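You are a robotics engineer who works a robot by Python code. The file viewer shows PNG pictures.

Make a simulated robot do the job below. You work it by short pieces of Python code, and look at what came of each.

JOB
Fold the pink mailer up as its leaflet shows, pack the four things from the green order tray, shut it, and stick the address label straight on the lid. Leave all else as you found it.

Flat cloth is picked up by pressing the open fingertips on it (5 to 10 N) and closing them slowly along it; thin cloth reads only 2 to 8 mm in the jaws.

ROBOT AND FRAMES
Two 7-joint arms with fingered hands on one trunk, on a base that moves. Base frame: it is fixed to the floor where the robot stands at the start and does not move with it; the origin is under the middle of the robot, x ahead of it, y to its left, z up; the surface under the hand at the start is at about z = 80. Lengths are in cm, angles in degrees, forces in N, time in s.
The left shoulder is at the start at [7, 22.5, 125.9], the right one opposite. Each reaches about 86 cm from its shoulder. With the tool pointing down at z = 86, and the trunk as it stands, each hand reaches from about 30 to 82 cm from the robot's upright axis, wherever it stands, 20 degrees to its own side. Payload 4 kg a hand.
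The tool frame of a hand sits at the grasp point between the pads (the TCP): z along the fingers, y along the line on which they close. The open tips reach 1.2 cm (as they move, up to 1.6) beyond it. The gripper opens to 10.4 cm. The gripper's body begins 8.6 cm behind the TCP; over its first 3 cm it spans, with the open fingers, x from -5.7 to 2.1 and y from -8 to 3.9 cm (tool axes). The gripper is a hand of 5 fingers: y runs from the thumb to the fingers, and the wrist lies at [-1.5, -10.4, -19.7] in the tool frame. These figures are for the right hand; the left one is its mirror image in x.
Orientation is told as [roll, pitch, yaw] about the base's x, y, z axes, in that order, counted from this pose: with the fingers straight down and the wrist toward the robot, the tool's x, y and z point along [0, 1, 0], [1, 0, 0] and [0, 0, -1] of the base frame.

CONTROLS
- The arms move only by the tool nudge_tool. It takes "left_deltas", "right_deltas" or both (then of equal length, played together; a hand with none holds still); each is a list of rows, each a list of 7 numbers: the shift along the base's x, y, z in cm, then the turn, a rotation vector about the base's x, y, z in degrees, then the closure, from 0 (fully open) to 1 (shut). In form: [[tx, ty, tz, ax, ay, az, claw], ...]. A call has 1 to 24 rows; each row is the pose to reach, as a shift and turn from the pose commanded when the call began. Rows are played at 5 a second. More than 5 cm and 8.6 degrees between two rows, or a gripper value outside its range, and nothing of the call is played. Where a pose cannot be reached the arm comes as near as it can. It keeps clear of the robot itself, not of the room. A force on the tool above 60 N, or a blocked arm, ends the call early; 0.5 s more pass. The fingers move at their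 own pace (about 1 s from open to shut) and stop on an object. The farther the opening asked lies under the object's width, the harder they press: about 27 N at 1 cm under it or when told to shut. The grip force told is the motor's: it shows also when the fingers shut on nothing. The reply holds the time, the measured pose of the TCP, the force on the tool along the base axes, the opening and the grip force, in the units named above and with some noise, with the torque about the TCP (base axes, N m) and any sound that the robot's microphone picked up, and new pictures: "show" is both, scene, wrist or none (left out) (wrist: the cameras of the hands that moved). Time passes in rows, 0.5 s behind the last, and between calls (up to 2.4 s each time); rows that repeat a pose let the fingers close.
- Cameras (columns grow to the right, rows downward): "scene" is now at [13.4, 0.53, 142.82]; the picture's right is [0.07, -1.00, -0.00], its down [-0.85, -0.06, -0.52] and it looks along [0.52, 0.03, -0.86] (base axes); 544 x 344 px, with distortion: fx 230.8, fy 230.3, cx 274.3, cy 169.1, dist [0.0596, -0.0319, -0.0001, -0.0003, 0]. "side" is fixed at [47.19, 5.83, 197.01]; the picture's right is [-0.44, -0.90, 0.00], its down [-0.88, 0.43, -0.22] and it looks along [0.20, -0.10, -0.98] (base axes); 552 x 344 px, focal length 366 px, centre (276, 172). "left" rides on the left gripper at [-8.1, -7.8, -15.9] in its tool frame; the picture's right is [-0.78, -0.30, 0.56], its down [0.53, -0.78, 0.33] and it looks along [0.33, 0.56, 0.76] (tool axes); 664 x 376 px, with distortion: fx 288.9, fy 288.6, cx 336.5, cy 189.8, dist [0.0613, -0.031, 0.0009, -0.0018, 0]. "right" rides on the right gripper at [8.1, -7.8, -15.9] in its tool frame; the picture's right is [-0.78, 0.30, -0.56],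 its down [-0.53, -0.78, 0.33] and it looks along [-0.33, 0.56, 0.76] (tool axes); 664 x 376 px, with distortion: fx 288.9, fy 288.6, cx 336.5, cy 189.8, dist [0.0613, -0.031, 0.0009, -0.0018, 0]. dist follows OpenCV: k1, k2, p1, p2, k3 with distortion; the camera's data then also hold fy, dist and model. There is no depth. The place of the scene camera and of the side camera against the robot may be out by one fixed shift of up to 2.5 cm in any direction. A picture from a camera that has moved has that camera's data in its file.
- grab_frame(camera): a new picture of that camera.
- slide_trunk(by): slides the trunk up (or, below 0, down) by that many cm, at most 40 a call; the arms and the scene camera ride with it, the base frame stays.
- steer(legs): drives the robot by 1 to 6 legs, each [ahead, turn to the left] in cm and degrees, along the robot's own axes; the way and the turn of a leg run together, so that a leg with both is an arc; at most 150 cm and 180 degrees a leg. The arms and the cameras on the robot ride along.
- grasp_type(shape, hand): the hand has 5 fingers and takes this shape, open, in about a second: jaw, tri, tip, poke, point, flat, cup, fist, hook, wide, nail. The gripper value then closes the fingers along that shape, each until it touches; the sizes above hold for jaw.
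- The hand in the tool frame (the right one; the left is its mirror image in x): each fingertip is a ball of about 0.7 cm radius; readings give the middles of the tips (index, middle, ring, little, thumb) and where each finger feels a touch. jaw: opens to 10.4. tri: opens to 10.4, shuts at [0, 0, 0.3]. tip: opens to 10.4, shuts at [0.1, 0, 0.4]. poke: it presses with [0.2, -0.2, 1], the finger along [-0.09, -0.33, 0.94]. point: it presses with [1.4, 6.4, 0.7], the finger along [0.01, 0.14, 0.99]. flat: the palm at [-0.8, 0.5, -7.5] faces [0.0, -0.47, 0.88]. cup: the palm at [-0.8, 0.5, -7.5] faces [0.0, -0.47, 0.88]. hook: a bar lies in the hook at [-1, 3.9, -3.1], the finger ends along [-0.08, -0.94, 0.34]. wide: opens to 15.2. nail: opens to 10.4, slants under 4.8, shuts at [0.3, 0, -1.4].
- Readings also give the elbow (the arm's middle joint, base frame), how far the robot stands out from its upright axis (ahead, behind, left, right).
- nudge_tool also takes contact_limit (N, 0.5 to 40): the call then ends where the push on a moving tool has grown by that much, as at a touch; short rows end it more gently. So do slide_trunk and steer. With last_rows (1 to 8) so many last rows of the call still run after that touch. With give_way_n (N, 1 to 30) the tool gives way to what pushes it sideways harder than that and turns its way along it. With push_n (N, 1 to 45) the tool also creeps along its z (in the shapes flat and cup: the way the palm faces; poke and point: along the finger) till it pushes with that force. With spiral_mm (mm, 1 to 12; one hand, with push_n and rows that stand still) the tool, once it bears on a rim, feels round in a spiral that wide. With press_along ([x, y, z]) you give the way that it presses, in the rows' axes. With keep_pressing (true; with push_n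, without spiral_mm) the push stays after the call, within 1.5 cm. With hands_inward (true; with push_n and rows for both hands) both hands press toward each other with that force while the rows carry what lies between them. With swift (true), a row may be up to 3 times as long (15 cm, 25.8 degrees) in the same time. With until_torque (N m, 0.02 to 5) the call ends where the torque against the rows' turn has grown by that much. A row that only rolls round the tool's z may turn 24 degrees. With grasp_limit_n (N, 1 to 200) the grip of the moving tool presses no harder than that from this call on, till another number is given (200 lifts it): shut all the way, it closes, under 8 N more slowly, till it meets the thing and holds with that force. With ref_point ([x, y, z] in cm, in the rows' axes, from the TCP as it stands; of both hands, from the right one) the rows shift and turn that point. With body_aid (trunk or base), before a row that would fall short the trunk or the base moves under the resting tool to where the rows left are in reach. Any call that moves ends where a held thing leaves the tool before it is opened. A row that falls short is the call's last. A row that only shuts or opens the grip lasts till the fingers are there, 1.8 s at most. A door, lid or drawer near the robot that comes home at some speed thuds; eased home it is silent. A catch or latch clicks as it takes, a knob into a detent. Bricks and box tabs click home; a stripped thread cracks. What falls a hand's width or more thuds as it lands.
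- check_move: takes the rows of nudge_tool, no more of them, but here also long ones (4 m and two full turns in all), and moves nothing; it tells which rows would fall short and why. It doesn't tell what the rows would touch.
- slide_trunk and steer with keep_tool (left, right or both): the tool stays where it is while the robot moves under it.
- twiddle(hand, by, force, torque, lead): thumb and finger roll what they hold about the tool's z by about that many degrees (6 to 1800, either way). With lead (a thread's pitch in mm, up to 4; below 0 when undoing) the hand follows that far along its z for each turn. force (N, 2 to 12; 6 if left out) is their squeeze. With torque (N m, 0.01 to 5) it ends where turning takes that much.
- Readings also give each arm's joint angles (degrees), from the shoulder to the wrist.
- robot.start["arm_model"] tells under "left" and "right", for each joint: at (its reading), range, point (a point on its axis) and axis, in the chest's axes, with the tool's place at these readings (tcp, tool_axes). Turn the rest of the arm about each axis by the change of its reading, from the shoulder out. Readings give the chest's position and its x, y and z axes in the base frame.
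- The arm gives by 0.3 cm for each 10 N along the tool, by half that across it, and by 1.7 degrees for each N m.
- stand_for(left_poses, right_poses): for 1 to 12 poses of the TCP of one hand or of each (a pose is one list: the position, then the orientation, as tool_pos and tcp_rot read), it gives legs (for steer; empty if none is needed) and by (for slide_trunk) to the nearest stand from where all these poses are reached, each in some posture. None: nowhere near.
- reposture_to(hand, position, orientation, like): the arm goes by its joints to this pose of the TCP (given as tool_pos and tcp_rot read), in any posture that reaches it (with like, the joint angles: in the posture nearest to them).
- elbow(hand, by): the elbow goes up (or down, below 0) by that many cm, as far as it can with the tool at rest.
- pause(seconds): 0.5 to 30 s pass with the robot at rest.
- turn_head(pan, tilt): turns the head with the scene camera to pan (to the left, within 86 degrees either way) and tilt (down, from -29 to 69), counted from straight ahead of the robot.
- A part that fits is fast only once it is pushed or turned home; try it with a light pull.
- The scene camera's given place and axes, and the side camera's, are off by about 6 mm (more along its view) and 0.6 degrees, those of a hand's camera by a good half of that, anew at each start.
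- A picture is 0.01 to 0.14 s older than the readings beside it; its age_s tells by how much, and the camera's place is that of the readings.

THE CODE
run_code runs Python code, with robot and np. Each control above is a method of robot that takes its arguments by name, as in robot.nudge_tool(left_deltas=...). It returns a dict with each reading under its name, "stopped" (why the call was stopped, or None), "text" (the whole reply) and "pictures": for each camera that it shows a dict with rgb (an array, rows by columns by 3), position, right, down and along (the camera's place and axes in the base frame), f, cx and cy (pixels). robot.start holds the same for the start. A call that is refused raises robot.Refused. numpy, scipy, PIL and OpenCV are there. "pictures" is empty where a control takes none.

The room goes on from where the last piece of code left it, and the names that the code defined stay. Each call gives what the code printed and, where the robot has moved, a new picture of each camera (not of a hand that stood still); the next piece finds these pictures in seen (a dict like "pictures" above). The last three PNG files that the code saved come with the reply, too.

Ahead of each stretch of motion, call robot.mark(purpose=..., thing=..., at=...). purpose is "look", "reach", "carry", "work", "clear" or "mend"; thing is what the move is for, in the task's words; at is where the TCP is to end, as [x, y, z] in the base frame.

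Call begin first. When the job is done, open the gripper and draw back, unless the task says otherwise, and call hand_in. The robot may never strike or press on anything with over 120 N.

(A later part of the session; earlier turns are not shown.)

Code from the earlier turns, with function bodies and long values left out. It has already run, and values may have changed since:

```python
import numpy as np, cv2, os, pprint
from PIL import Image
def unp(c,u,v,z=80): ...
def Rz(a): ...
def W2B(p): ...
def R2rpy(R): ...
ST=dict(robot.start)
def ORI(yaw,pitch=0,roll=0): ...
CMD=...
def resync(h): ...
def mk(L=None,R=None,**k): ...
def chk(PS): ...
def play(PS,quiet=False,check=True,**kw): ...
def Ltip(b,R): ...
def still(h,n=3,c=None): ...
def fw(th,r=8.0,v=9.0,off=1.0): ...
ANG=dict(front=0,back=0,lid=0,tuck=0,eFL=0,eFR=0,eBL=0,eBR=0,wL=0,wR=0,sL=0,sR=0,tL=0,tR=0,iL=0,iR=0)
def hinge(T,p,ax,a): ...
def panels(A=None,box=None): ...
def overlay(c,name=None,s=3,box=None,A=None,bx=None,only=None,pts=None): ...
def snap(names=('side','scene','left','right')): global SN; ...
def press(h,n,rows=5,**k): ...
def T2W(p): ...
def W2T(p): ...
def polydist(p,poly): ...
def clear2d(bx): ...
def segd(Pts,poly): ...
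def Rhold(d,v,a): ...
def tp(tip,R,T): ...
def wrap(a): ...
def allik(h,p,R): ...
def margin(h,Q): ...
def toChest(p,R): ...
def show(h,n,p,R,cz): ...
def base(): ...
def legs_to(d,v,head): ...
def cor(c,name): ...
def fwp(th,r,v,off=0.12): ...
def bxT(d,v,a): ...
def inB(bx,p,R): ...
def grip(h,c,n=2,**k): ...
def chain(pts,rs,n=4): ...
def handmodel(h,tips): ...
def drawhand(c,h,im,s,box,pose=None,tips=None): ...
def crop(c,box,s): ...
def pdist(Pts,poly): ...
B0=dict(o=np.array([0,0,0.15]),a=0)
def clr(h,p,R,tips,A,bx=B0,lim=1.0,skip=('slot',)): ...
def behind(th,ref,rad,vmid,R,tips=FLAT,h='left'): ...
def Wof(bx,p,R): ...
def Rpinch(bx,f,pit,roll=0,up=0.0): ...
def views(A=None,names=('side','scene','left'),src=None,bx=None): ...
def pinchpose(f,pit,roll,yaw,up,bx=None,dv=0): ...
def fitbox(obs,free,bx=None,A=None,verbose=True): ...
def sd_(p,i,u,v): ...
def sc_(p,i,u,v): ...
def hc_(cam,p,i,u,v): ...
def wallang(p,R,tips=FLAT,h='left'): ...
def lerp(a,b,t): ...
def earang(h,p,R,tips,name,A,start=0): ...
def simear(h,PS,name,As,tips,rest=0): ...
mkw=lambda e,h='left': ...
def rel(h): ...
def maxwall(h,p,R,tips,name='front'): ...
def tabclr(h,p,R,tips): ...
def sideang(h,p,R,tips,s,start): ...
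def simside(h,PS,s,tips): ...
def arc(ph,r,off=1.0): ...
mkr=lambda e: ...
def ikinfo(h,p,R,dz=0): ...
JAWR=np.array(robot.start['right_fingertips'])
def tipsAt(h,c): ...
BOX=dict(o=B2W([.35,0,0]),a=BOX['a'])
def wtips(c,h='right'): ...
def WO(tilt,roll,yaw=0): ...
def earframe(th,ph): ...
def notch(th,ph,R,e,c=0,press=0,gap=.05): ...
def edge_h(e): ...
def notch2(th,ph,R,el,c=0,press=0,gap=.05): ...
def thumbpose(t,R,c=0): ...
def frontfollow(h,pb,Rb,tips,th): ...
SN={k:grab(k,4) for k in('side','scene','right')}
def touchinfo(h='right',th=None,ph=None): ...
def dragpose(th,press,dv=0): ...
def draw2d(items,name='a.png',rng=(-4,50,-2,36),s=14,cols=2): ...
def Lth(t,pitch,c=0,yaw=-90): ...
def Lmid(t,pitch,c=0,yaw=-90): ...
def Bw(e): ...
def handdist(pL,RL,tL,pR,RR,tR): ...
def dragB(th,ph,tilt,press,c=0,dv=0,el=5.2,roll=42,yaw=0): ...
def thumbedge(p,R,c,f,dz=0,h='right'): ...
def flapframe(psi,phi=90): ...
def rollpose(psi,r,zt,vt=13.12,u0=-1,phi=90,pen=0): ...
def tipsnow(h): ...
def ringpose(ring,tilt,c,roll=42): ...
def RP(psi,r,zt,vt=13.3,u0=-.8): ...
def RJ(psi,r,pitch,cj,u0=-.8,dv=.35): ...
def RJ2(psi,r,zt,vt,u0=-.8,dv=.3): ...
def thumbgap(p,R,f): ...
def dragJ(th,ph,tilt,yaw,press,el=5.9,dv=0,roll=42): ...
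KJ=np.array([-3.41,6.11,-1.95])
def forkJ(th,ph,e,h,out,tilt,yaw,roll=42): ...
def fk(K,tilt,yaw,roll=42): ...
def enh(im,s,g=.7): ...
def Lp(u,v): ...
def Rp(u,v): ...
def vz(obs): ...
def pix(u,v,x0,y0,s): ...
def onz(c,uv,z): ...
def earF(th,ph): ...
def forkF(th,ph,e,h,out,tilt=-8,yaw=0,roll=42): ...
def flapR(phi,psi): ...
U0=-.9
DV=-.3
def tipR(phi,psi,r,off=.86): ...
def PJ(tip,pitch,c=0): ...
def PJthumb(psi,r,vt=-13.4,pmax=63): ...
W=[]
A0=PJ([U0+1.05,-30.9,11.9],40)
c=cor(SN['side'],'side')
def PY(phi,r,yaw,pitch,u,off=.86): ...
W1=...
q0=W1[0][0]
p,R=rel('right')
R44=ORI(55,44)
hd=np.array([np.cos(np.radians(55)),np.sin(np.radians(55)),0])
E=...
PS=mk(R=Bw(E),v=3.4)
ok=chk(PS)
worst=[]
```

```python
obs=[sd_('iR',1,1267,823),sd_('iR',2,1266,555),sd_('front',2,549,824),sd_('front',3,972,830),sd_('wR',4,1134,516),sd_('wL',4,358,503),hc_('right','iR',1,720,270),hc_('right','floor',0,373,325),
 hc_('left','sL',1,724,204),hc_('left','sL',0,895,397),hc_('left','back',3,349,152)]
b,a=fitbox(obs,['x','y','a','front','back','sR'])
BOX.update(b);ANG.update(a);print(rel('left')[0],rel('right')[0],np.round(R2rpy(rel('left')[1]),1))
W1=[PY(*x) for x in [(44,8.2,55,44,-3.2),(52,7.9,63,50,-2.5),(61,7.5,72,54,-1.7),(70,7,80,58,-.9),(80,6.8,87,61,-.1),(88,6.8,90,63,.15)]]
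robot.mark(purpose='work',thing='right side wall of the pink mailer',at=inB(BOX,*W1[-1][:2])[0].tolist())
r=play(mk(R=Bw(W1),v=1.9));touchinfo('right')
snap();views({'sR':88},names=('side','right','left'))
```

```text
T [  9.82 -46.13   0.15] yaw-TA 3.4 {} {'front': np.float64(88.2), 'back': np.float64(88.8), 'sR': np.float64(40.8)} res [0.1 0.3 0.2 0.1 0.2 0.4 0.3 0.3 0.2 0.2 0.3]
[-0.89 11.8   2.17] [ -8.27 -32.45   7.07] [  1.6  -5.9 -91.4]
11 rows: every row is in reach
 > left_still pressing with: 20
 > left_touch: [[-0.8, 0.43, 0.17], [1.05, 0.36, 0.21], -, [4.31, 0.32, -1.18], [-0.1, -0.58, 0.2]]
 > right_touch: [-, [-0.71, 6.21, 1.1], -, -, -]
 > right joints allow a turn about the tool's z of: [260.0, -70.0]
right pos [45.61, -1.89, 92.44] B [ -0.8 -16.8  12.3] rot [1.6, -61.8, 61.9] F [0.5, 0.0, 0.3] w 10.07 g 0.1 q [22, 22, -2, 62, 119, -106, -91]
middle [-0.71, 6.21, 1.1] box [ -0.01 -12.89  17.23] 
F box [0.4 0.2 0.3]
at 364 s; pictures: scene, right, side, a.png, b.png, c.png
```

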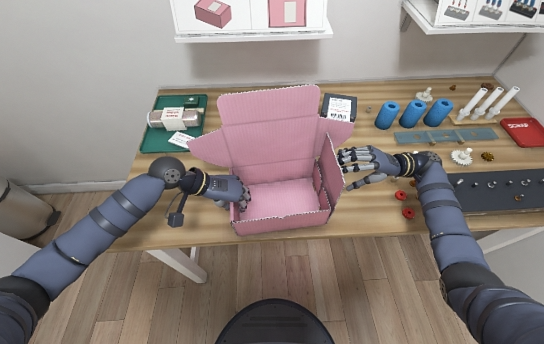

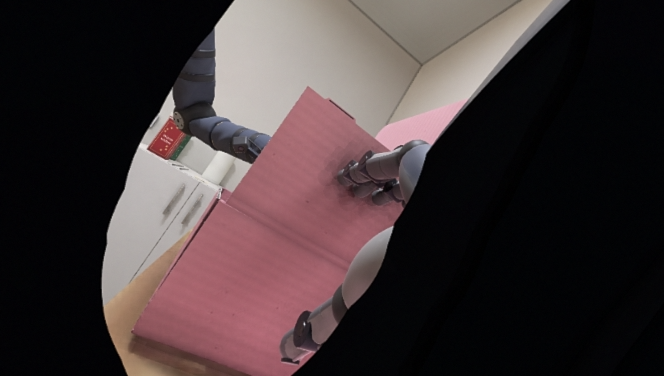

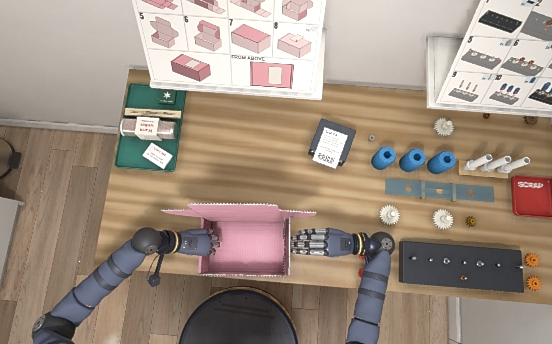

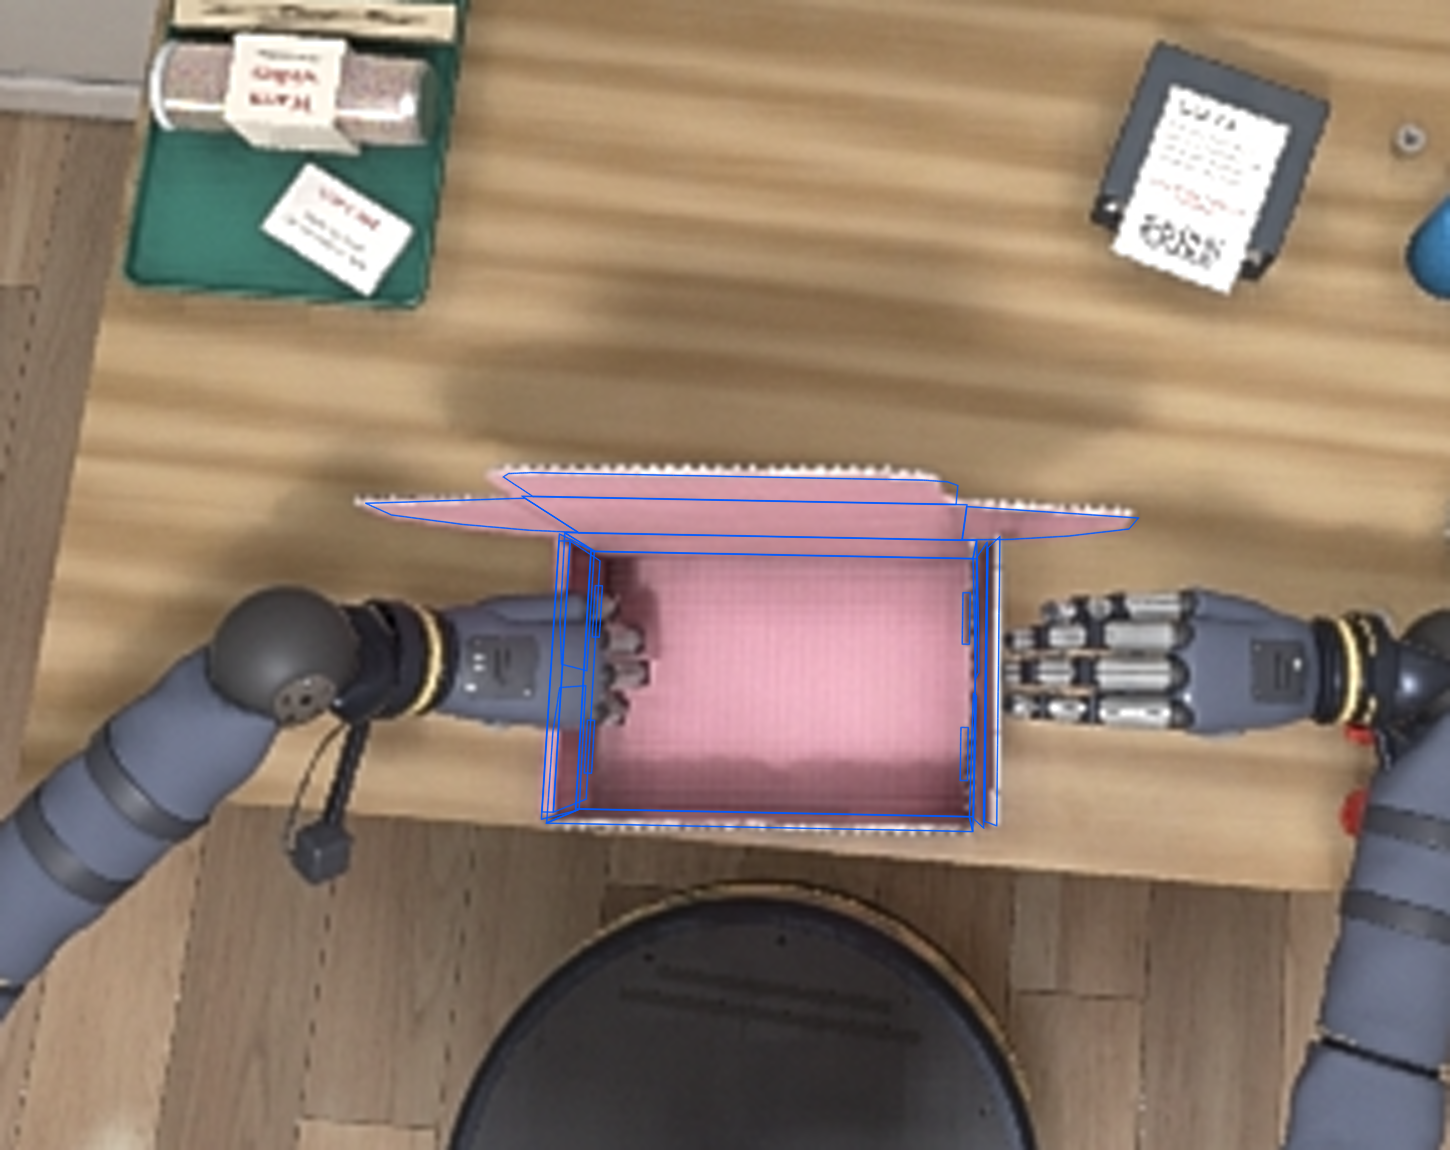

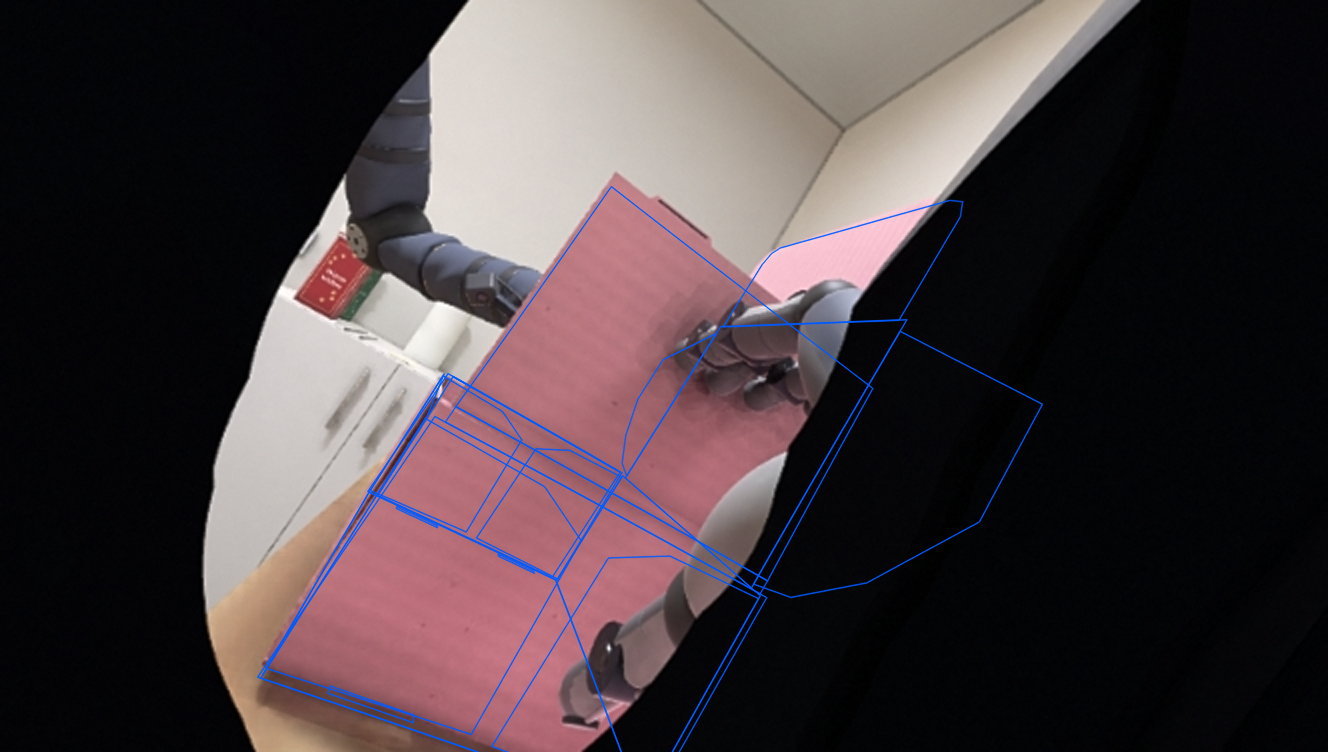

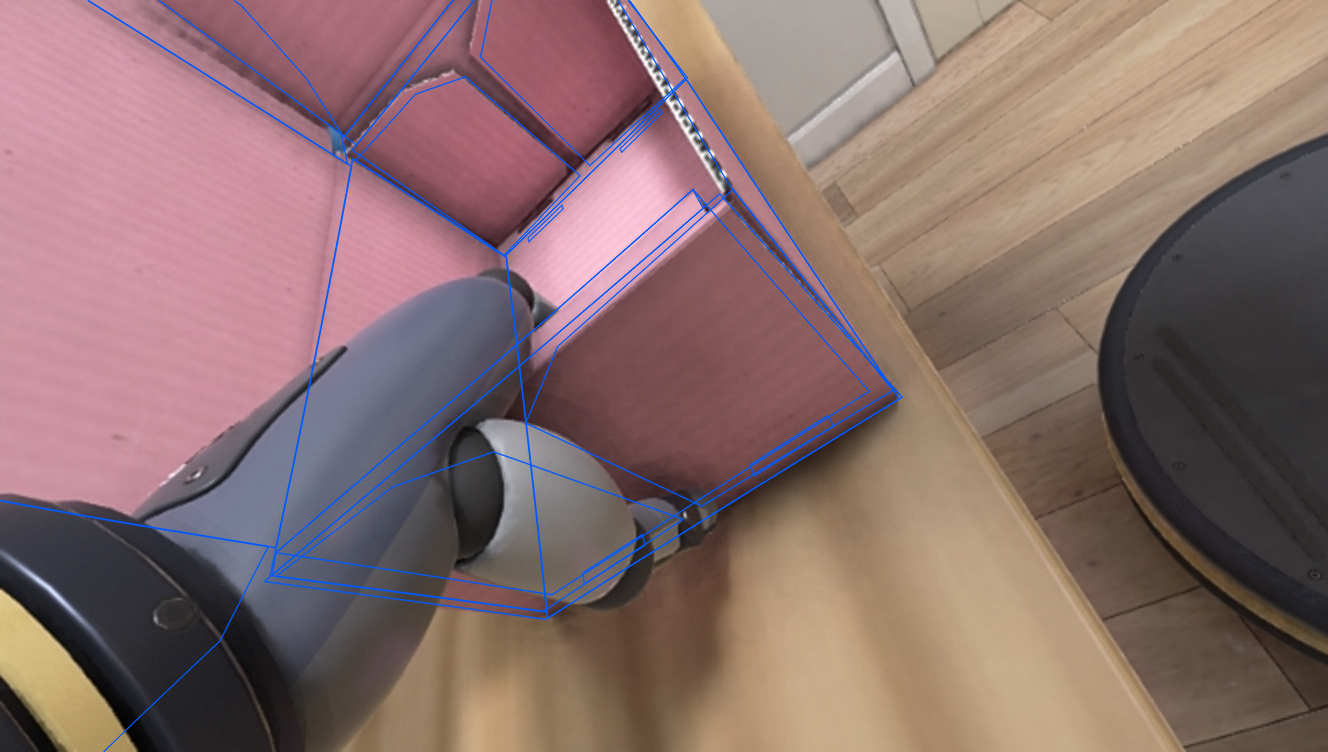

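```python
W2=[PJthumb(psi,r_,pmax=61)[0] for psi,r_ in [(2,6.9),(15,7),(30,7),(45,7.1),(60,7.2),(75,7.4),(90,7.7)]]
W2=[(p+[0,0,.3],R,c) for p,R,c in W2]
robot.mark(purpose='work',thing='right inner flap of the pink mailer',at=inB(BOX,*W2[-1][:2])[0].tolist())
r=play(mk(R=Bw(W2),v=1.0,wv=3));touchinfo('right')
snap();views({'sR':90,'tR':45,'iR':45},names=('scene','right','left'))
```

```text
15 rows: every row is in reach
 > left_still pressing with: 20
 > left_touch: [[-0.77, 0.39, 0.17], [1.18, 0.41, 0.19], -, [4.31, 0.38, -1.35], [-0.04, -0.5, 0.23]]
 > right_touch: [-, [-1.13, 5.43, 0.79], -, -, -]
 > right joints allow a turn about the tool's z of: [160.0, -110.0]
right pos [49.07, 5.25, 88.08] B [-0.9 -8.9  7.9] rot [1.0, -39.9, 62.4] F [-0.2, -0.2, 1.3] w 10.16 g 0.1 q [19, 21, -13, 81, 101, -90, -84]
middle [-1.13, 5.43, 0.79] box [ 0.24 -4.19 10.79] 
F box [-0.1 -0.3  1.3]
at 368 s; pictures: scene, right, side, a.png, b.png, c.png
```

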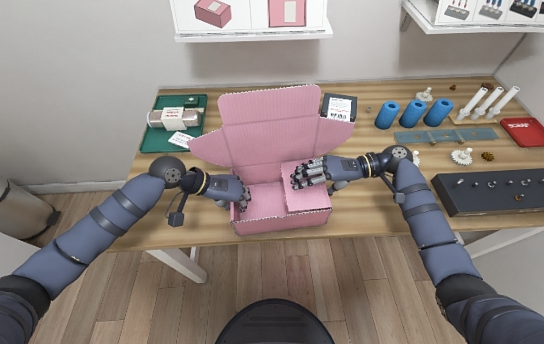

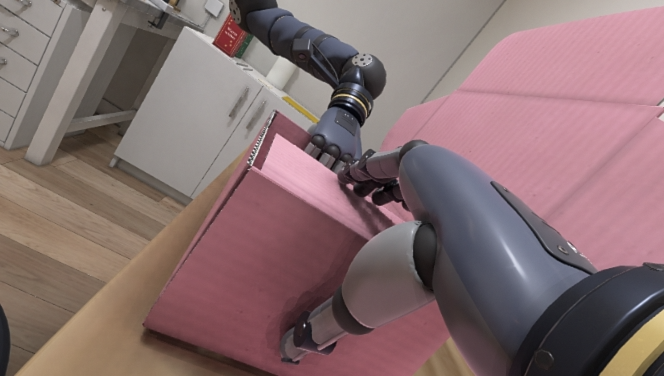

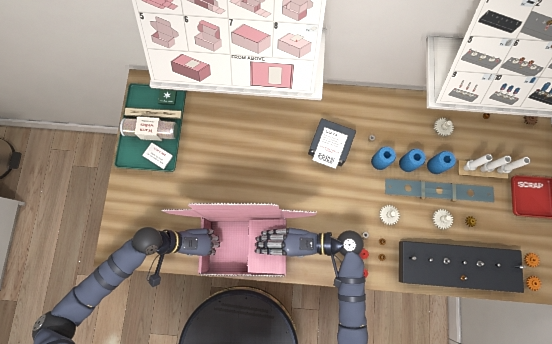

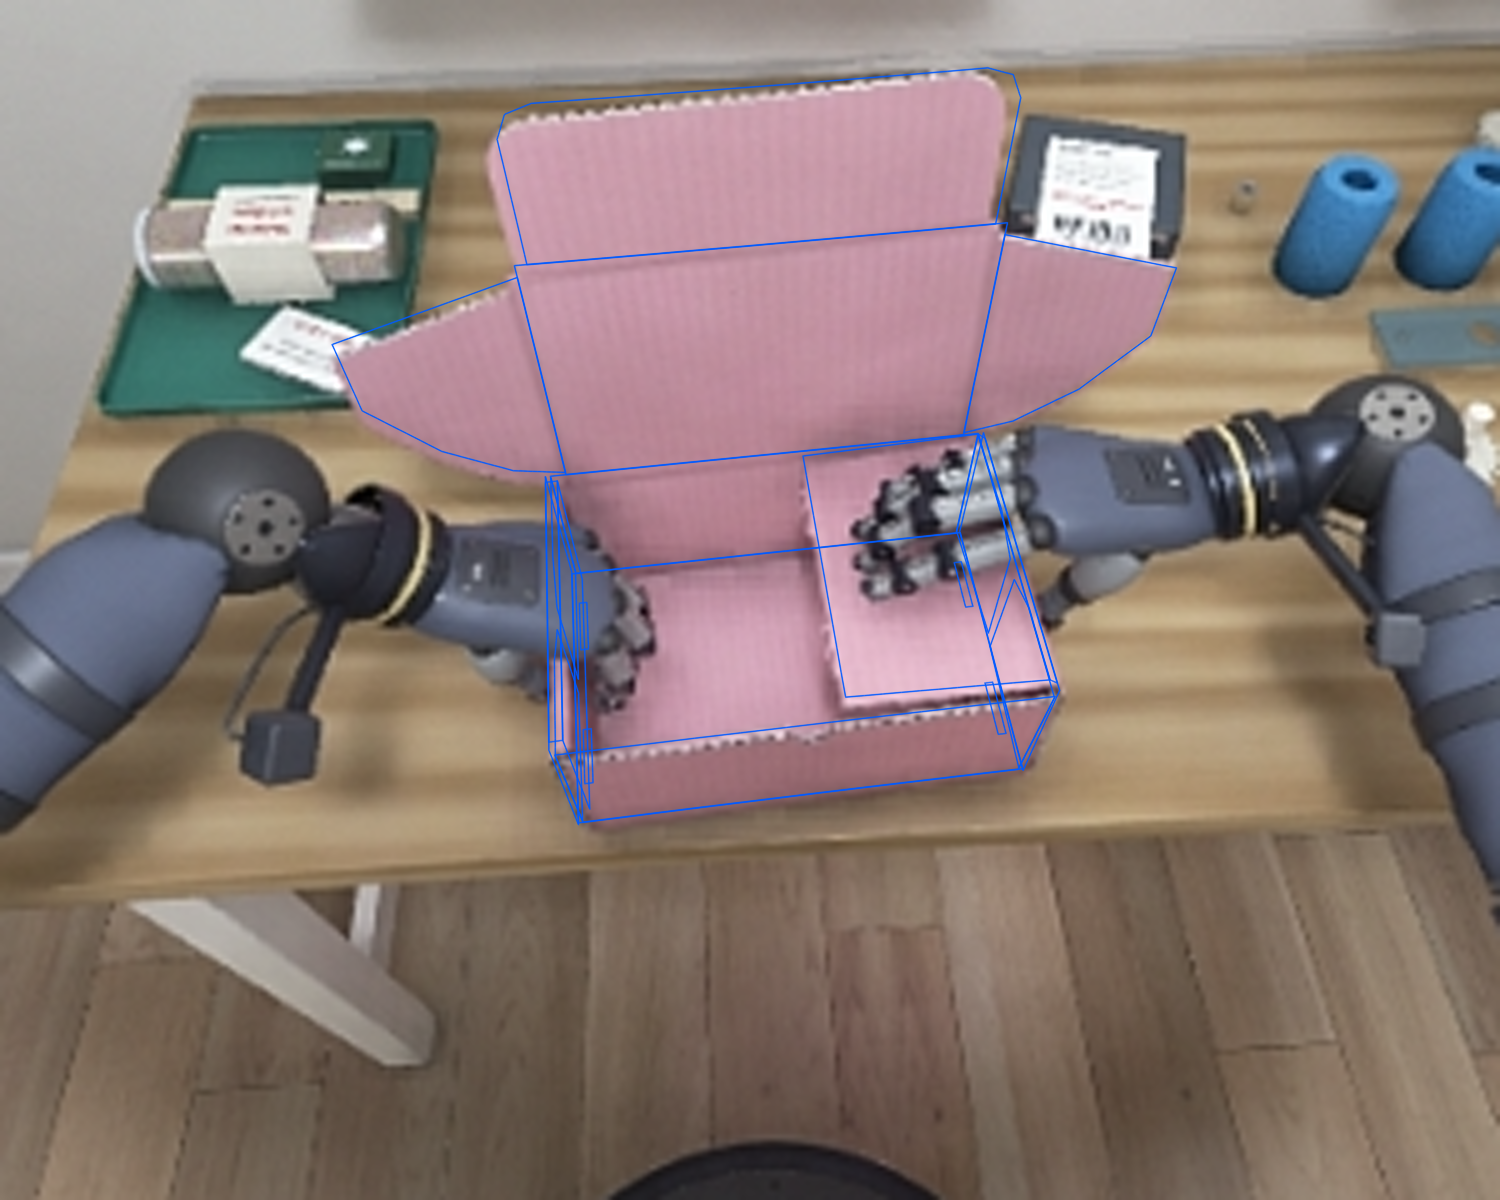

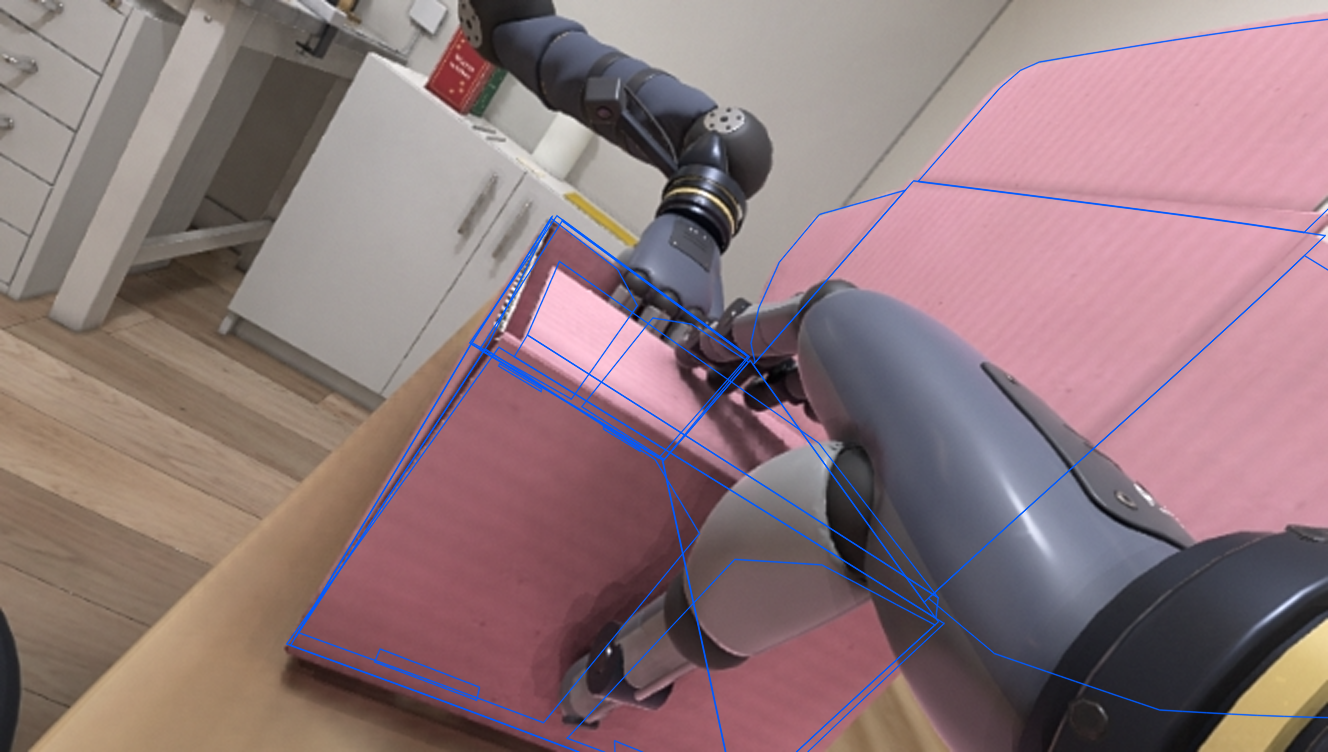

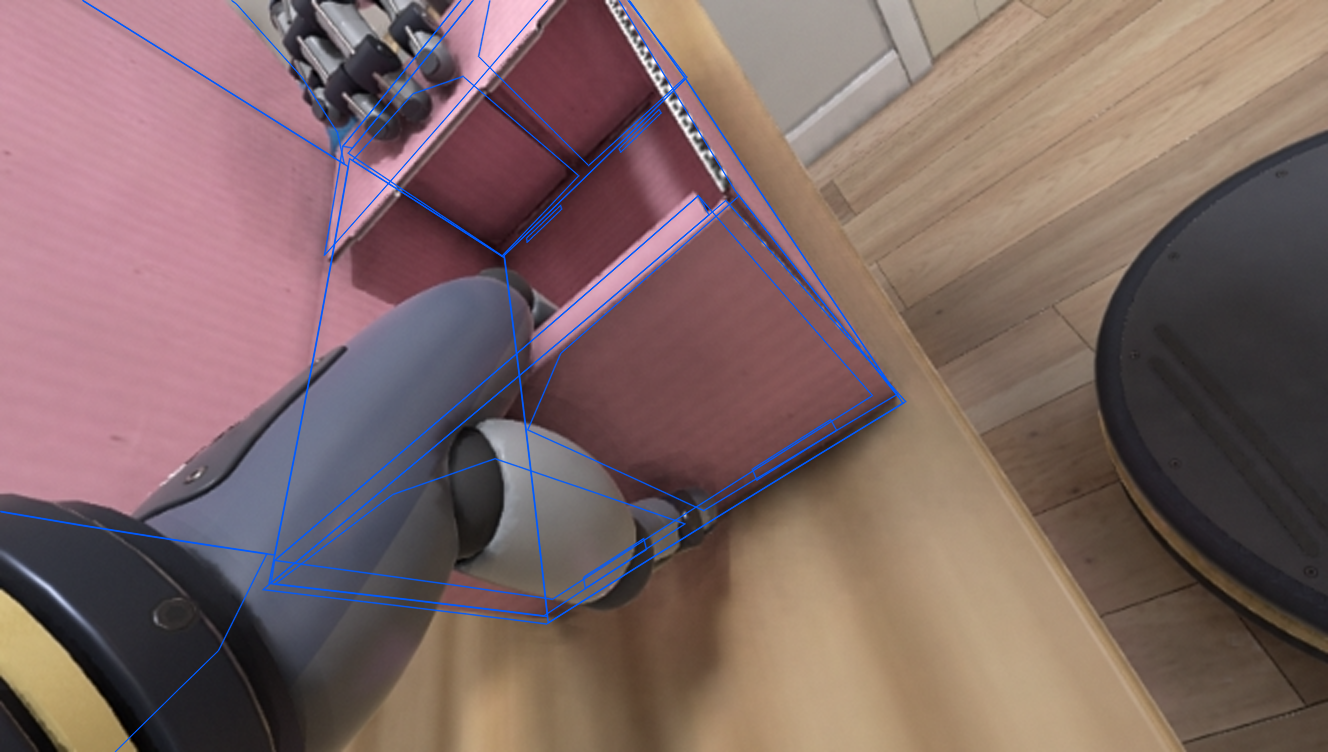

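```python
def RJ2R(psi,r,zt,vt):
    tip=tipR(90,psi,r);th=np.array([U0,vt,zt]);D=np.linalg.norm((tip-th)[1:])
    cs=np.linspace(0,1,201);Ds=[np.linalg.norm((tipsAt('right',c)[1]-tipsAt('right',c)[4])[1:]) for c in cs];c=float(np.interp(-D,-np.array(Ds),cs))
    w=tipsAt('right',c);dv_=w[1]-w[4]
    pitch=np.degrees(np.arctan2(tip[2]-th[2],tip[1]-th[1])+np.arctan2(dv_[2],dv_[1]))
    return pitch,c,th
tab=[]
for psi in np.arange(96,181,2.):
    f=(psi-96)/84;r_=7.7-.55*f;pt,c,th=RJ2R(psi,r_,3.1,-13.3);tab.append((psi,pt,c))
tab=np.array(tab);print(tab[::3].round(2))
rows=[]
for c in np.arange(0,tab[-1,2]+.02,.042):
    psi=np.interp(c,tab[:,2],tab[:,0]);pt=np.interp(psi,tab[:,0],tab[:,1]);pt=pt+max(0,(psi-150)/30)*(6-tab[-1,1]);R=ORI(90,pt)
    rows.append((np.array([U0,-13.3,3.1+.3])-R@tipsAt('right',c)[4],R,float(c)))
print(len(rows));[print(q[0].round(2),round(q[2],2),clr('right',q[0],q[1],tipsAt('right',q[2]),{'sR':90,'tR':np.interp(q[2],tab[:,2],tab[:,0])/2,'iR':np.interp(q[2],tab[:,2],tab[:,0])/2},lim=.5)) for q in rows[::3]+rows[-1:]];print(W2B(CMD['right'][0]))
```

```text
[[ 96.    41.52   0.  ]
 [102.    38.56   0.04]
 [108.    35.64   0.1 ]
 [114.    32.74   0.15]
 [120.    29.88   0.21]
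 [126.    27.05   0.27]
 [132.    24.27   0.32]
 [138.    21.55   0.39]
 [144.    18.9    0.45]
 [150.    16.35   0.51]
 [156.    13.95   0.58]
 [162.    11.76   0.64]
 [168.     9.91   0.71]
 [174.     8.63   0.77]
 [180.     8.51   0.84]]
21
[-0.87 -9.03  7.45] 0.0 {'eFR': (0.3, 'thumb'), 'sR': (0.1, 'thumb'), 'iR': (0.0, 'index')}
[-0.9  -9.13  6.44] 0.13 {'eFR': (0.3, 'thumb'), 'sR': (0.1, 'thumb'), 'iR': (-0.1, 'index')}
[-0.93 -9.46  5.62] 0.25 {'eFR': (0.3, 'thumb'), 'sR': (0.1, 'thumb'), 'iR': (-0.2, 'index')}
[-0.95 -9.92  4.94] 0.38 {'eFR': (0.3, 'thumb'), 'sR': (0.2, 'thumb'), 'tR': (0.4, 'palm'), 'iR': (-0.3, 'index')}
[ -0.98 -10.49   4.41] 0.5 {'eFR': (0.3, 'thumb'), 'sR': (0.2, 'thumb'), 'tR': (0.1, 'palm'), 'iR': (-0.4, 'index')}
[ -1.01 -11.12   3.99] 0.63 {'eFR': (0.3, 'thumb'), 'sR': (0.1, 'palm'), 'tR': (-0.2, 'palm'), 'iR': (-0.5, 'index')}
[ -1.04 -11.8    3.73] 0.76 {'eFR': (0.3, 'thumb'), 'eBR': (0.3, 'palm'), 'sR': (-0.1, 'palm'), 'tR': (-0.4, 'palm'), 'iR': (-0.6, 'index')}
[ -1.05 -12.27   3.64] 0.84 {'eFR': (-0.1, 'index'), 'eBR': (0.1, 'palm'), 'sR': (-0.3, 'palm'), 'tR': (-0.6, 'palm'), 'iR': (-0.7, 'index')}
[-0.91 -9.09  8.37]
at 368 s; pictures: none, as the robot has not moved
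```

```python
last=rows[-1];pe=np.array([-1.0,-12.15,3.4])
rws=rows+[(pe,last[1],.9),(pe,last[1],1),(pe,last[1],1)]
robot.mark(purpose='work',thing='right inner flap of the pink mailer (tabs into slots)',at=inB(BOX,pe,last[1])[0].tolist())
r=play({'right':Bw(rws)},grasp_limit_n=15);touchinfo('right')
if r['stopped']: resync('left')
snap();views({'sR':90,'tR':90,'iR':90},names=('scene','right'))
Image.fromarray(enh(SN['left']['rgb'][0:170,150:390],5,.8)).save('c.png')
```

```text
24 rows: every row is in reach
 > left_mean force: [-0.05, -1.39, 19.31]
 > left_still pressing with: 20
 > left_touch: [[-0.89, 0.49, 0.24], [1.17, 0.42, 0.16], -, [4.29, 0.36, -1.34], [-0.03, -0.54, 0.15]]
 > right_mean force: [2.48, 5.2, 1.41]
 > right_touch: [[0.64, 2.1, 0.46], [-1.15, 2.04, 0.49], -, [-4.28, 1.85, -1.07], [0.07, -0.93, 0.13]]
 > right joints allow a turn about the tool's z of: [130.0, -140.0]
right pos [47.74, 2.7, 83.06] B [ -1.  -11.7   2.9] rot [0.7, -5.1, 62.3] F [2.7, 4.6, 1.1] w 3.32 g 14.9 q [24, 27, -27, 92, 74, -87, -68]
index [0.64, 2.1, 0.46] box [-1.57 -9.6   2.65] 
middle [-1.15, 2.04, 0.49] box [ 0.22 -9.67  2.59] 
little [-4.28, 1.85, -1.07] box [  3.36 -10.04   4.09] 
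thumb [0.07, -0.93, 0.13] box [ -1.03 -12.65   2.7 ] 
F box [0.3 5.3 1.1]
at 373 s; pictures: scene, right, side, a.png, b.png, c.png
```

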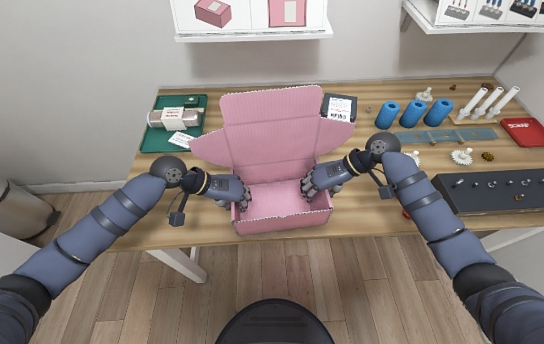

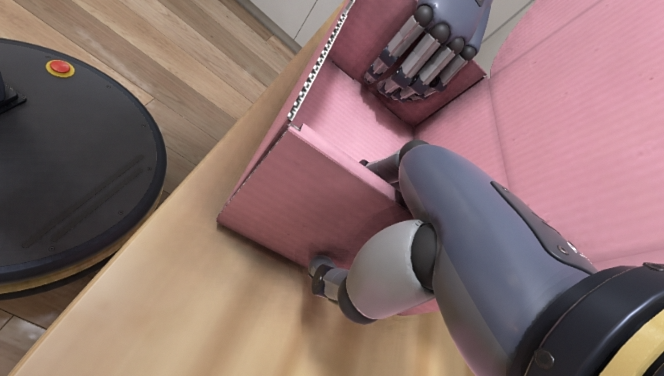

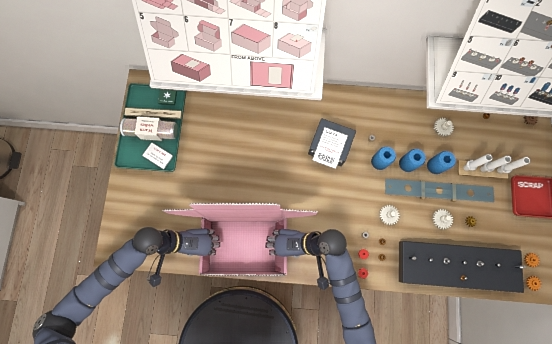

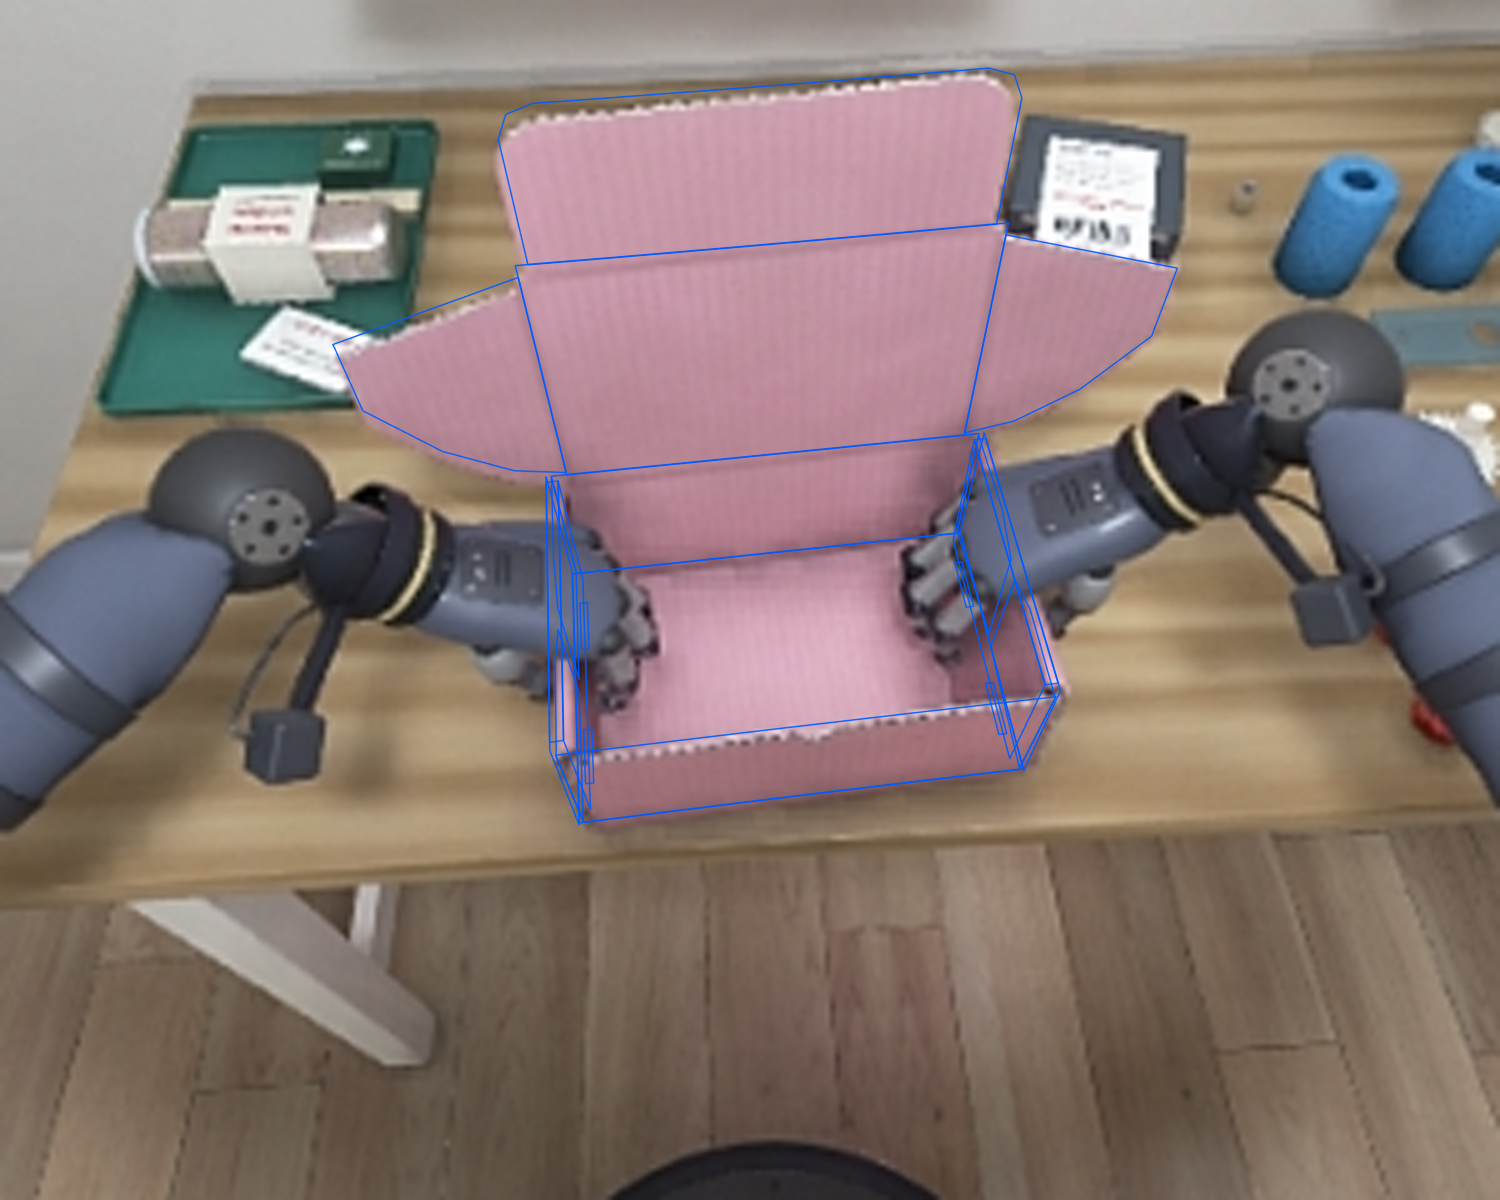

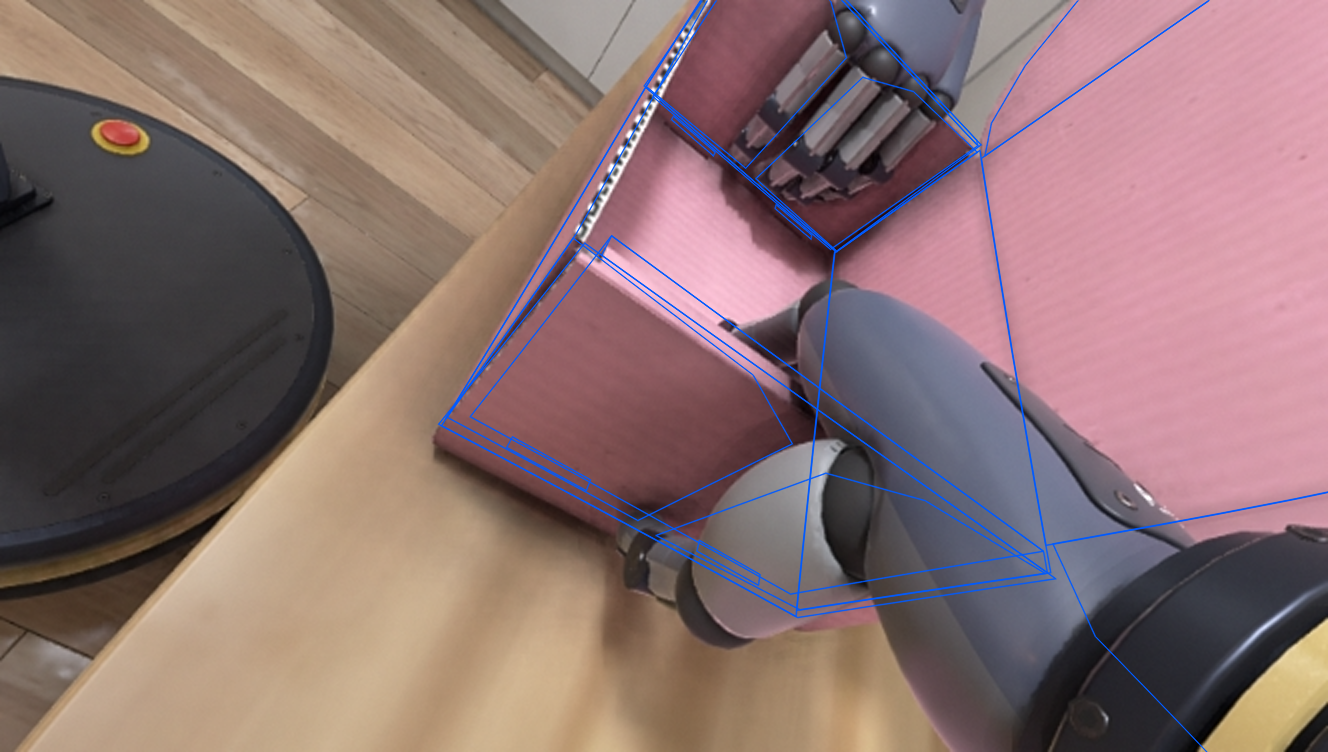

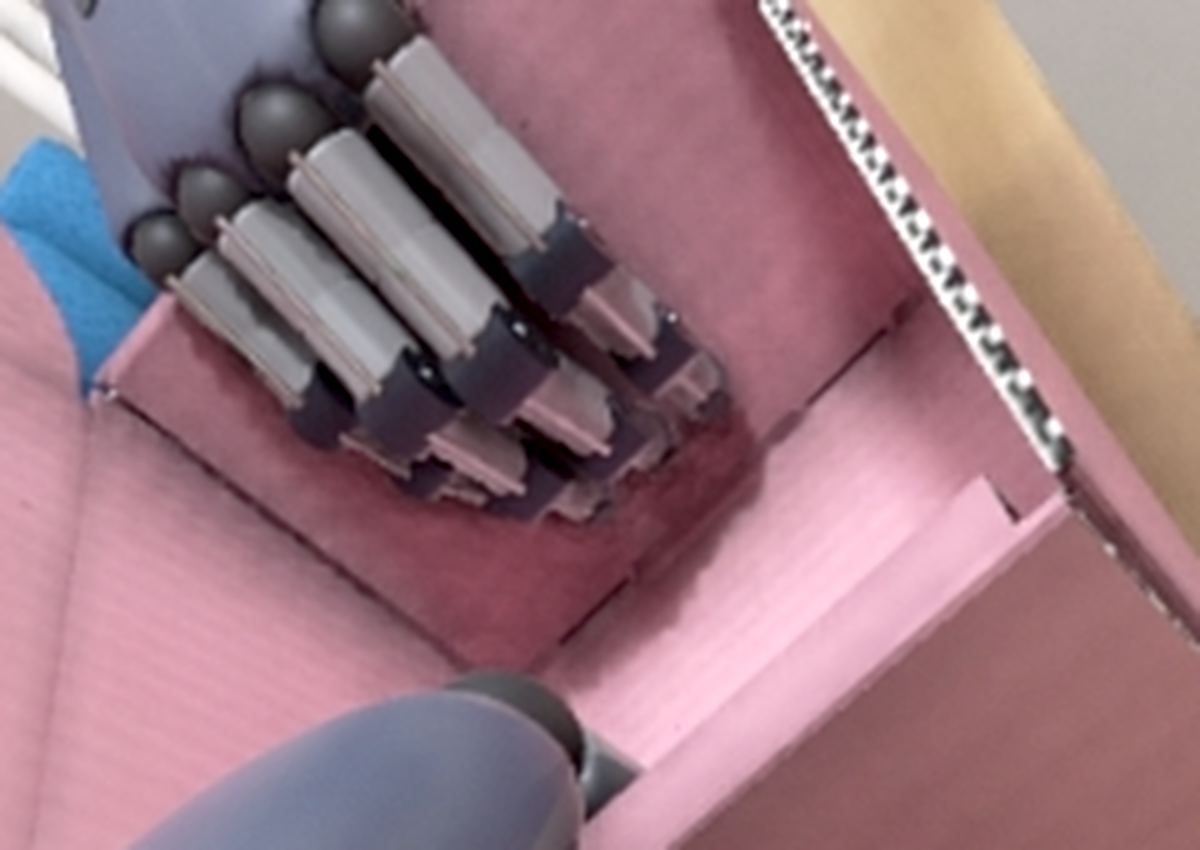

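```python
pe=np.array([-1.0,-11.9,3.5]);Rr=ORI(90,7)
rws=[(pe,Rr,1)]*4
r=play({'right':Bw(rws)},grasp_limit_n=200);touchinfo('right');print(ST['right_fingertips'])
if r['stopped']: resync('left')
snap(('left','right'))
Image.fromarray(enh(SN['left']['rgb'][0:170,150:390],5,.8)).save('a.png');Image.fromarray(enh(SN['right']['rgb'][90:290,200:440],5,.8)).save('b.png')
```

```text
4 rows: every row is in reach
 > left_mean force: [0.33, 0.46, 19.48]
 > left_still pressing with: 20
 > left_touch: [[-0.77, 0.43, 0.19], [1.1, 0.29, 0.27], -, [4.25, 0.42, -1.31], [-0.07, -0.56, 0.16]]
 > right_mean force: [-0.38, -1.14, 1.17]
 > right_touch: [[0.6, 1.23, 0.29], [-1.16, 1.24, 0.31], -, -, [0.21, -0.7, 0.09]]
 > right joints allow a turn about the tool's z of: [130.0, -140.0]
right pos [47.67, 2.53, 83.17] B [ -0.9 -11.9   3. ] rot [0.3, -5.4, 62.4] F [-1.6, -3.6, 2.0] w 2.11 g 27.2 q [23, 27, -26, 92, 74, -87, -69]
index [0.6, 1.23, 0.29] box [ -1.53 -10.66   2.85] 
middle [-1.16, 1.24, 0.31] box [  0.23 -10.67   2.82] 
thumb [0.21, -0.7, 0.09] box [ -1.15 -12.61   2.87] 
F box [ 0.2 -3.9  2. ]
[[0.74, 1.55, 0.32], [-1.12, 1.71, 0.27], [-2.63, 1.96, -0.1], [-4.27, 2.04, -1.25], [0.07, -1.13, 0.17]]
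at 375 s; pictures: scene, right, side, a.png, b.png
```

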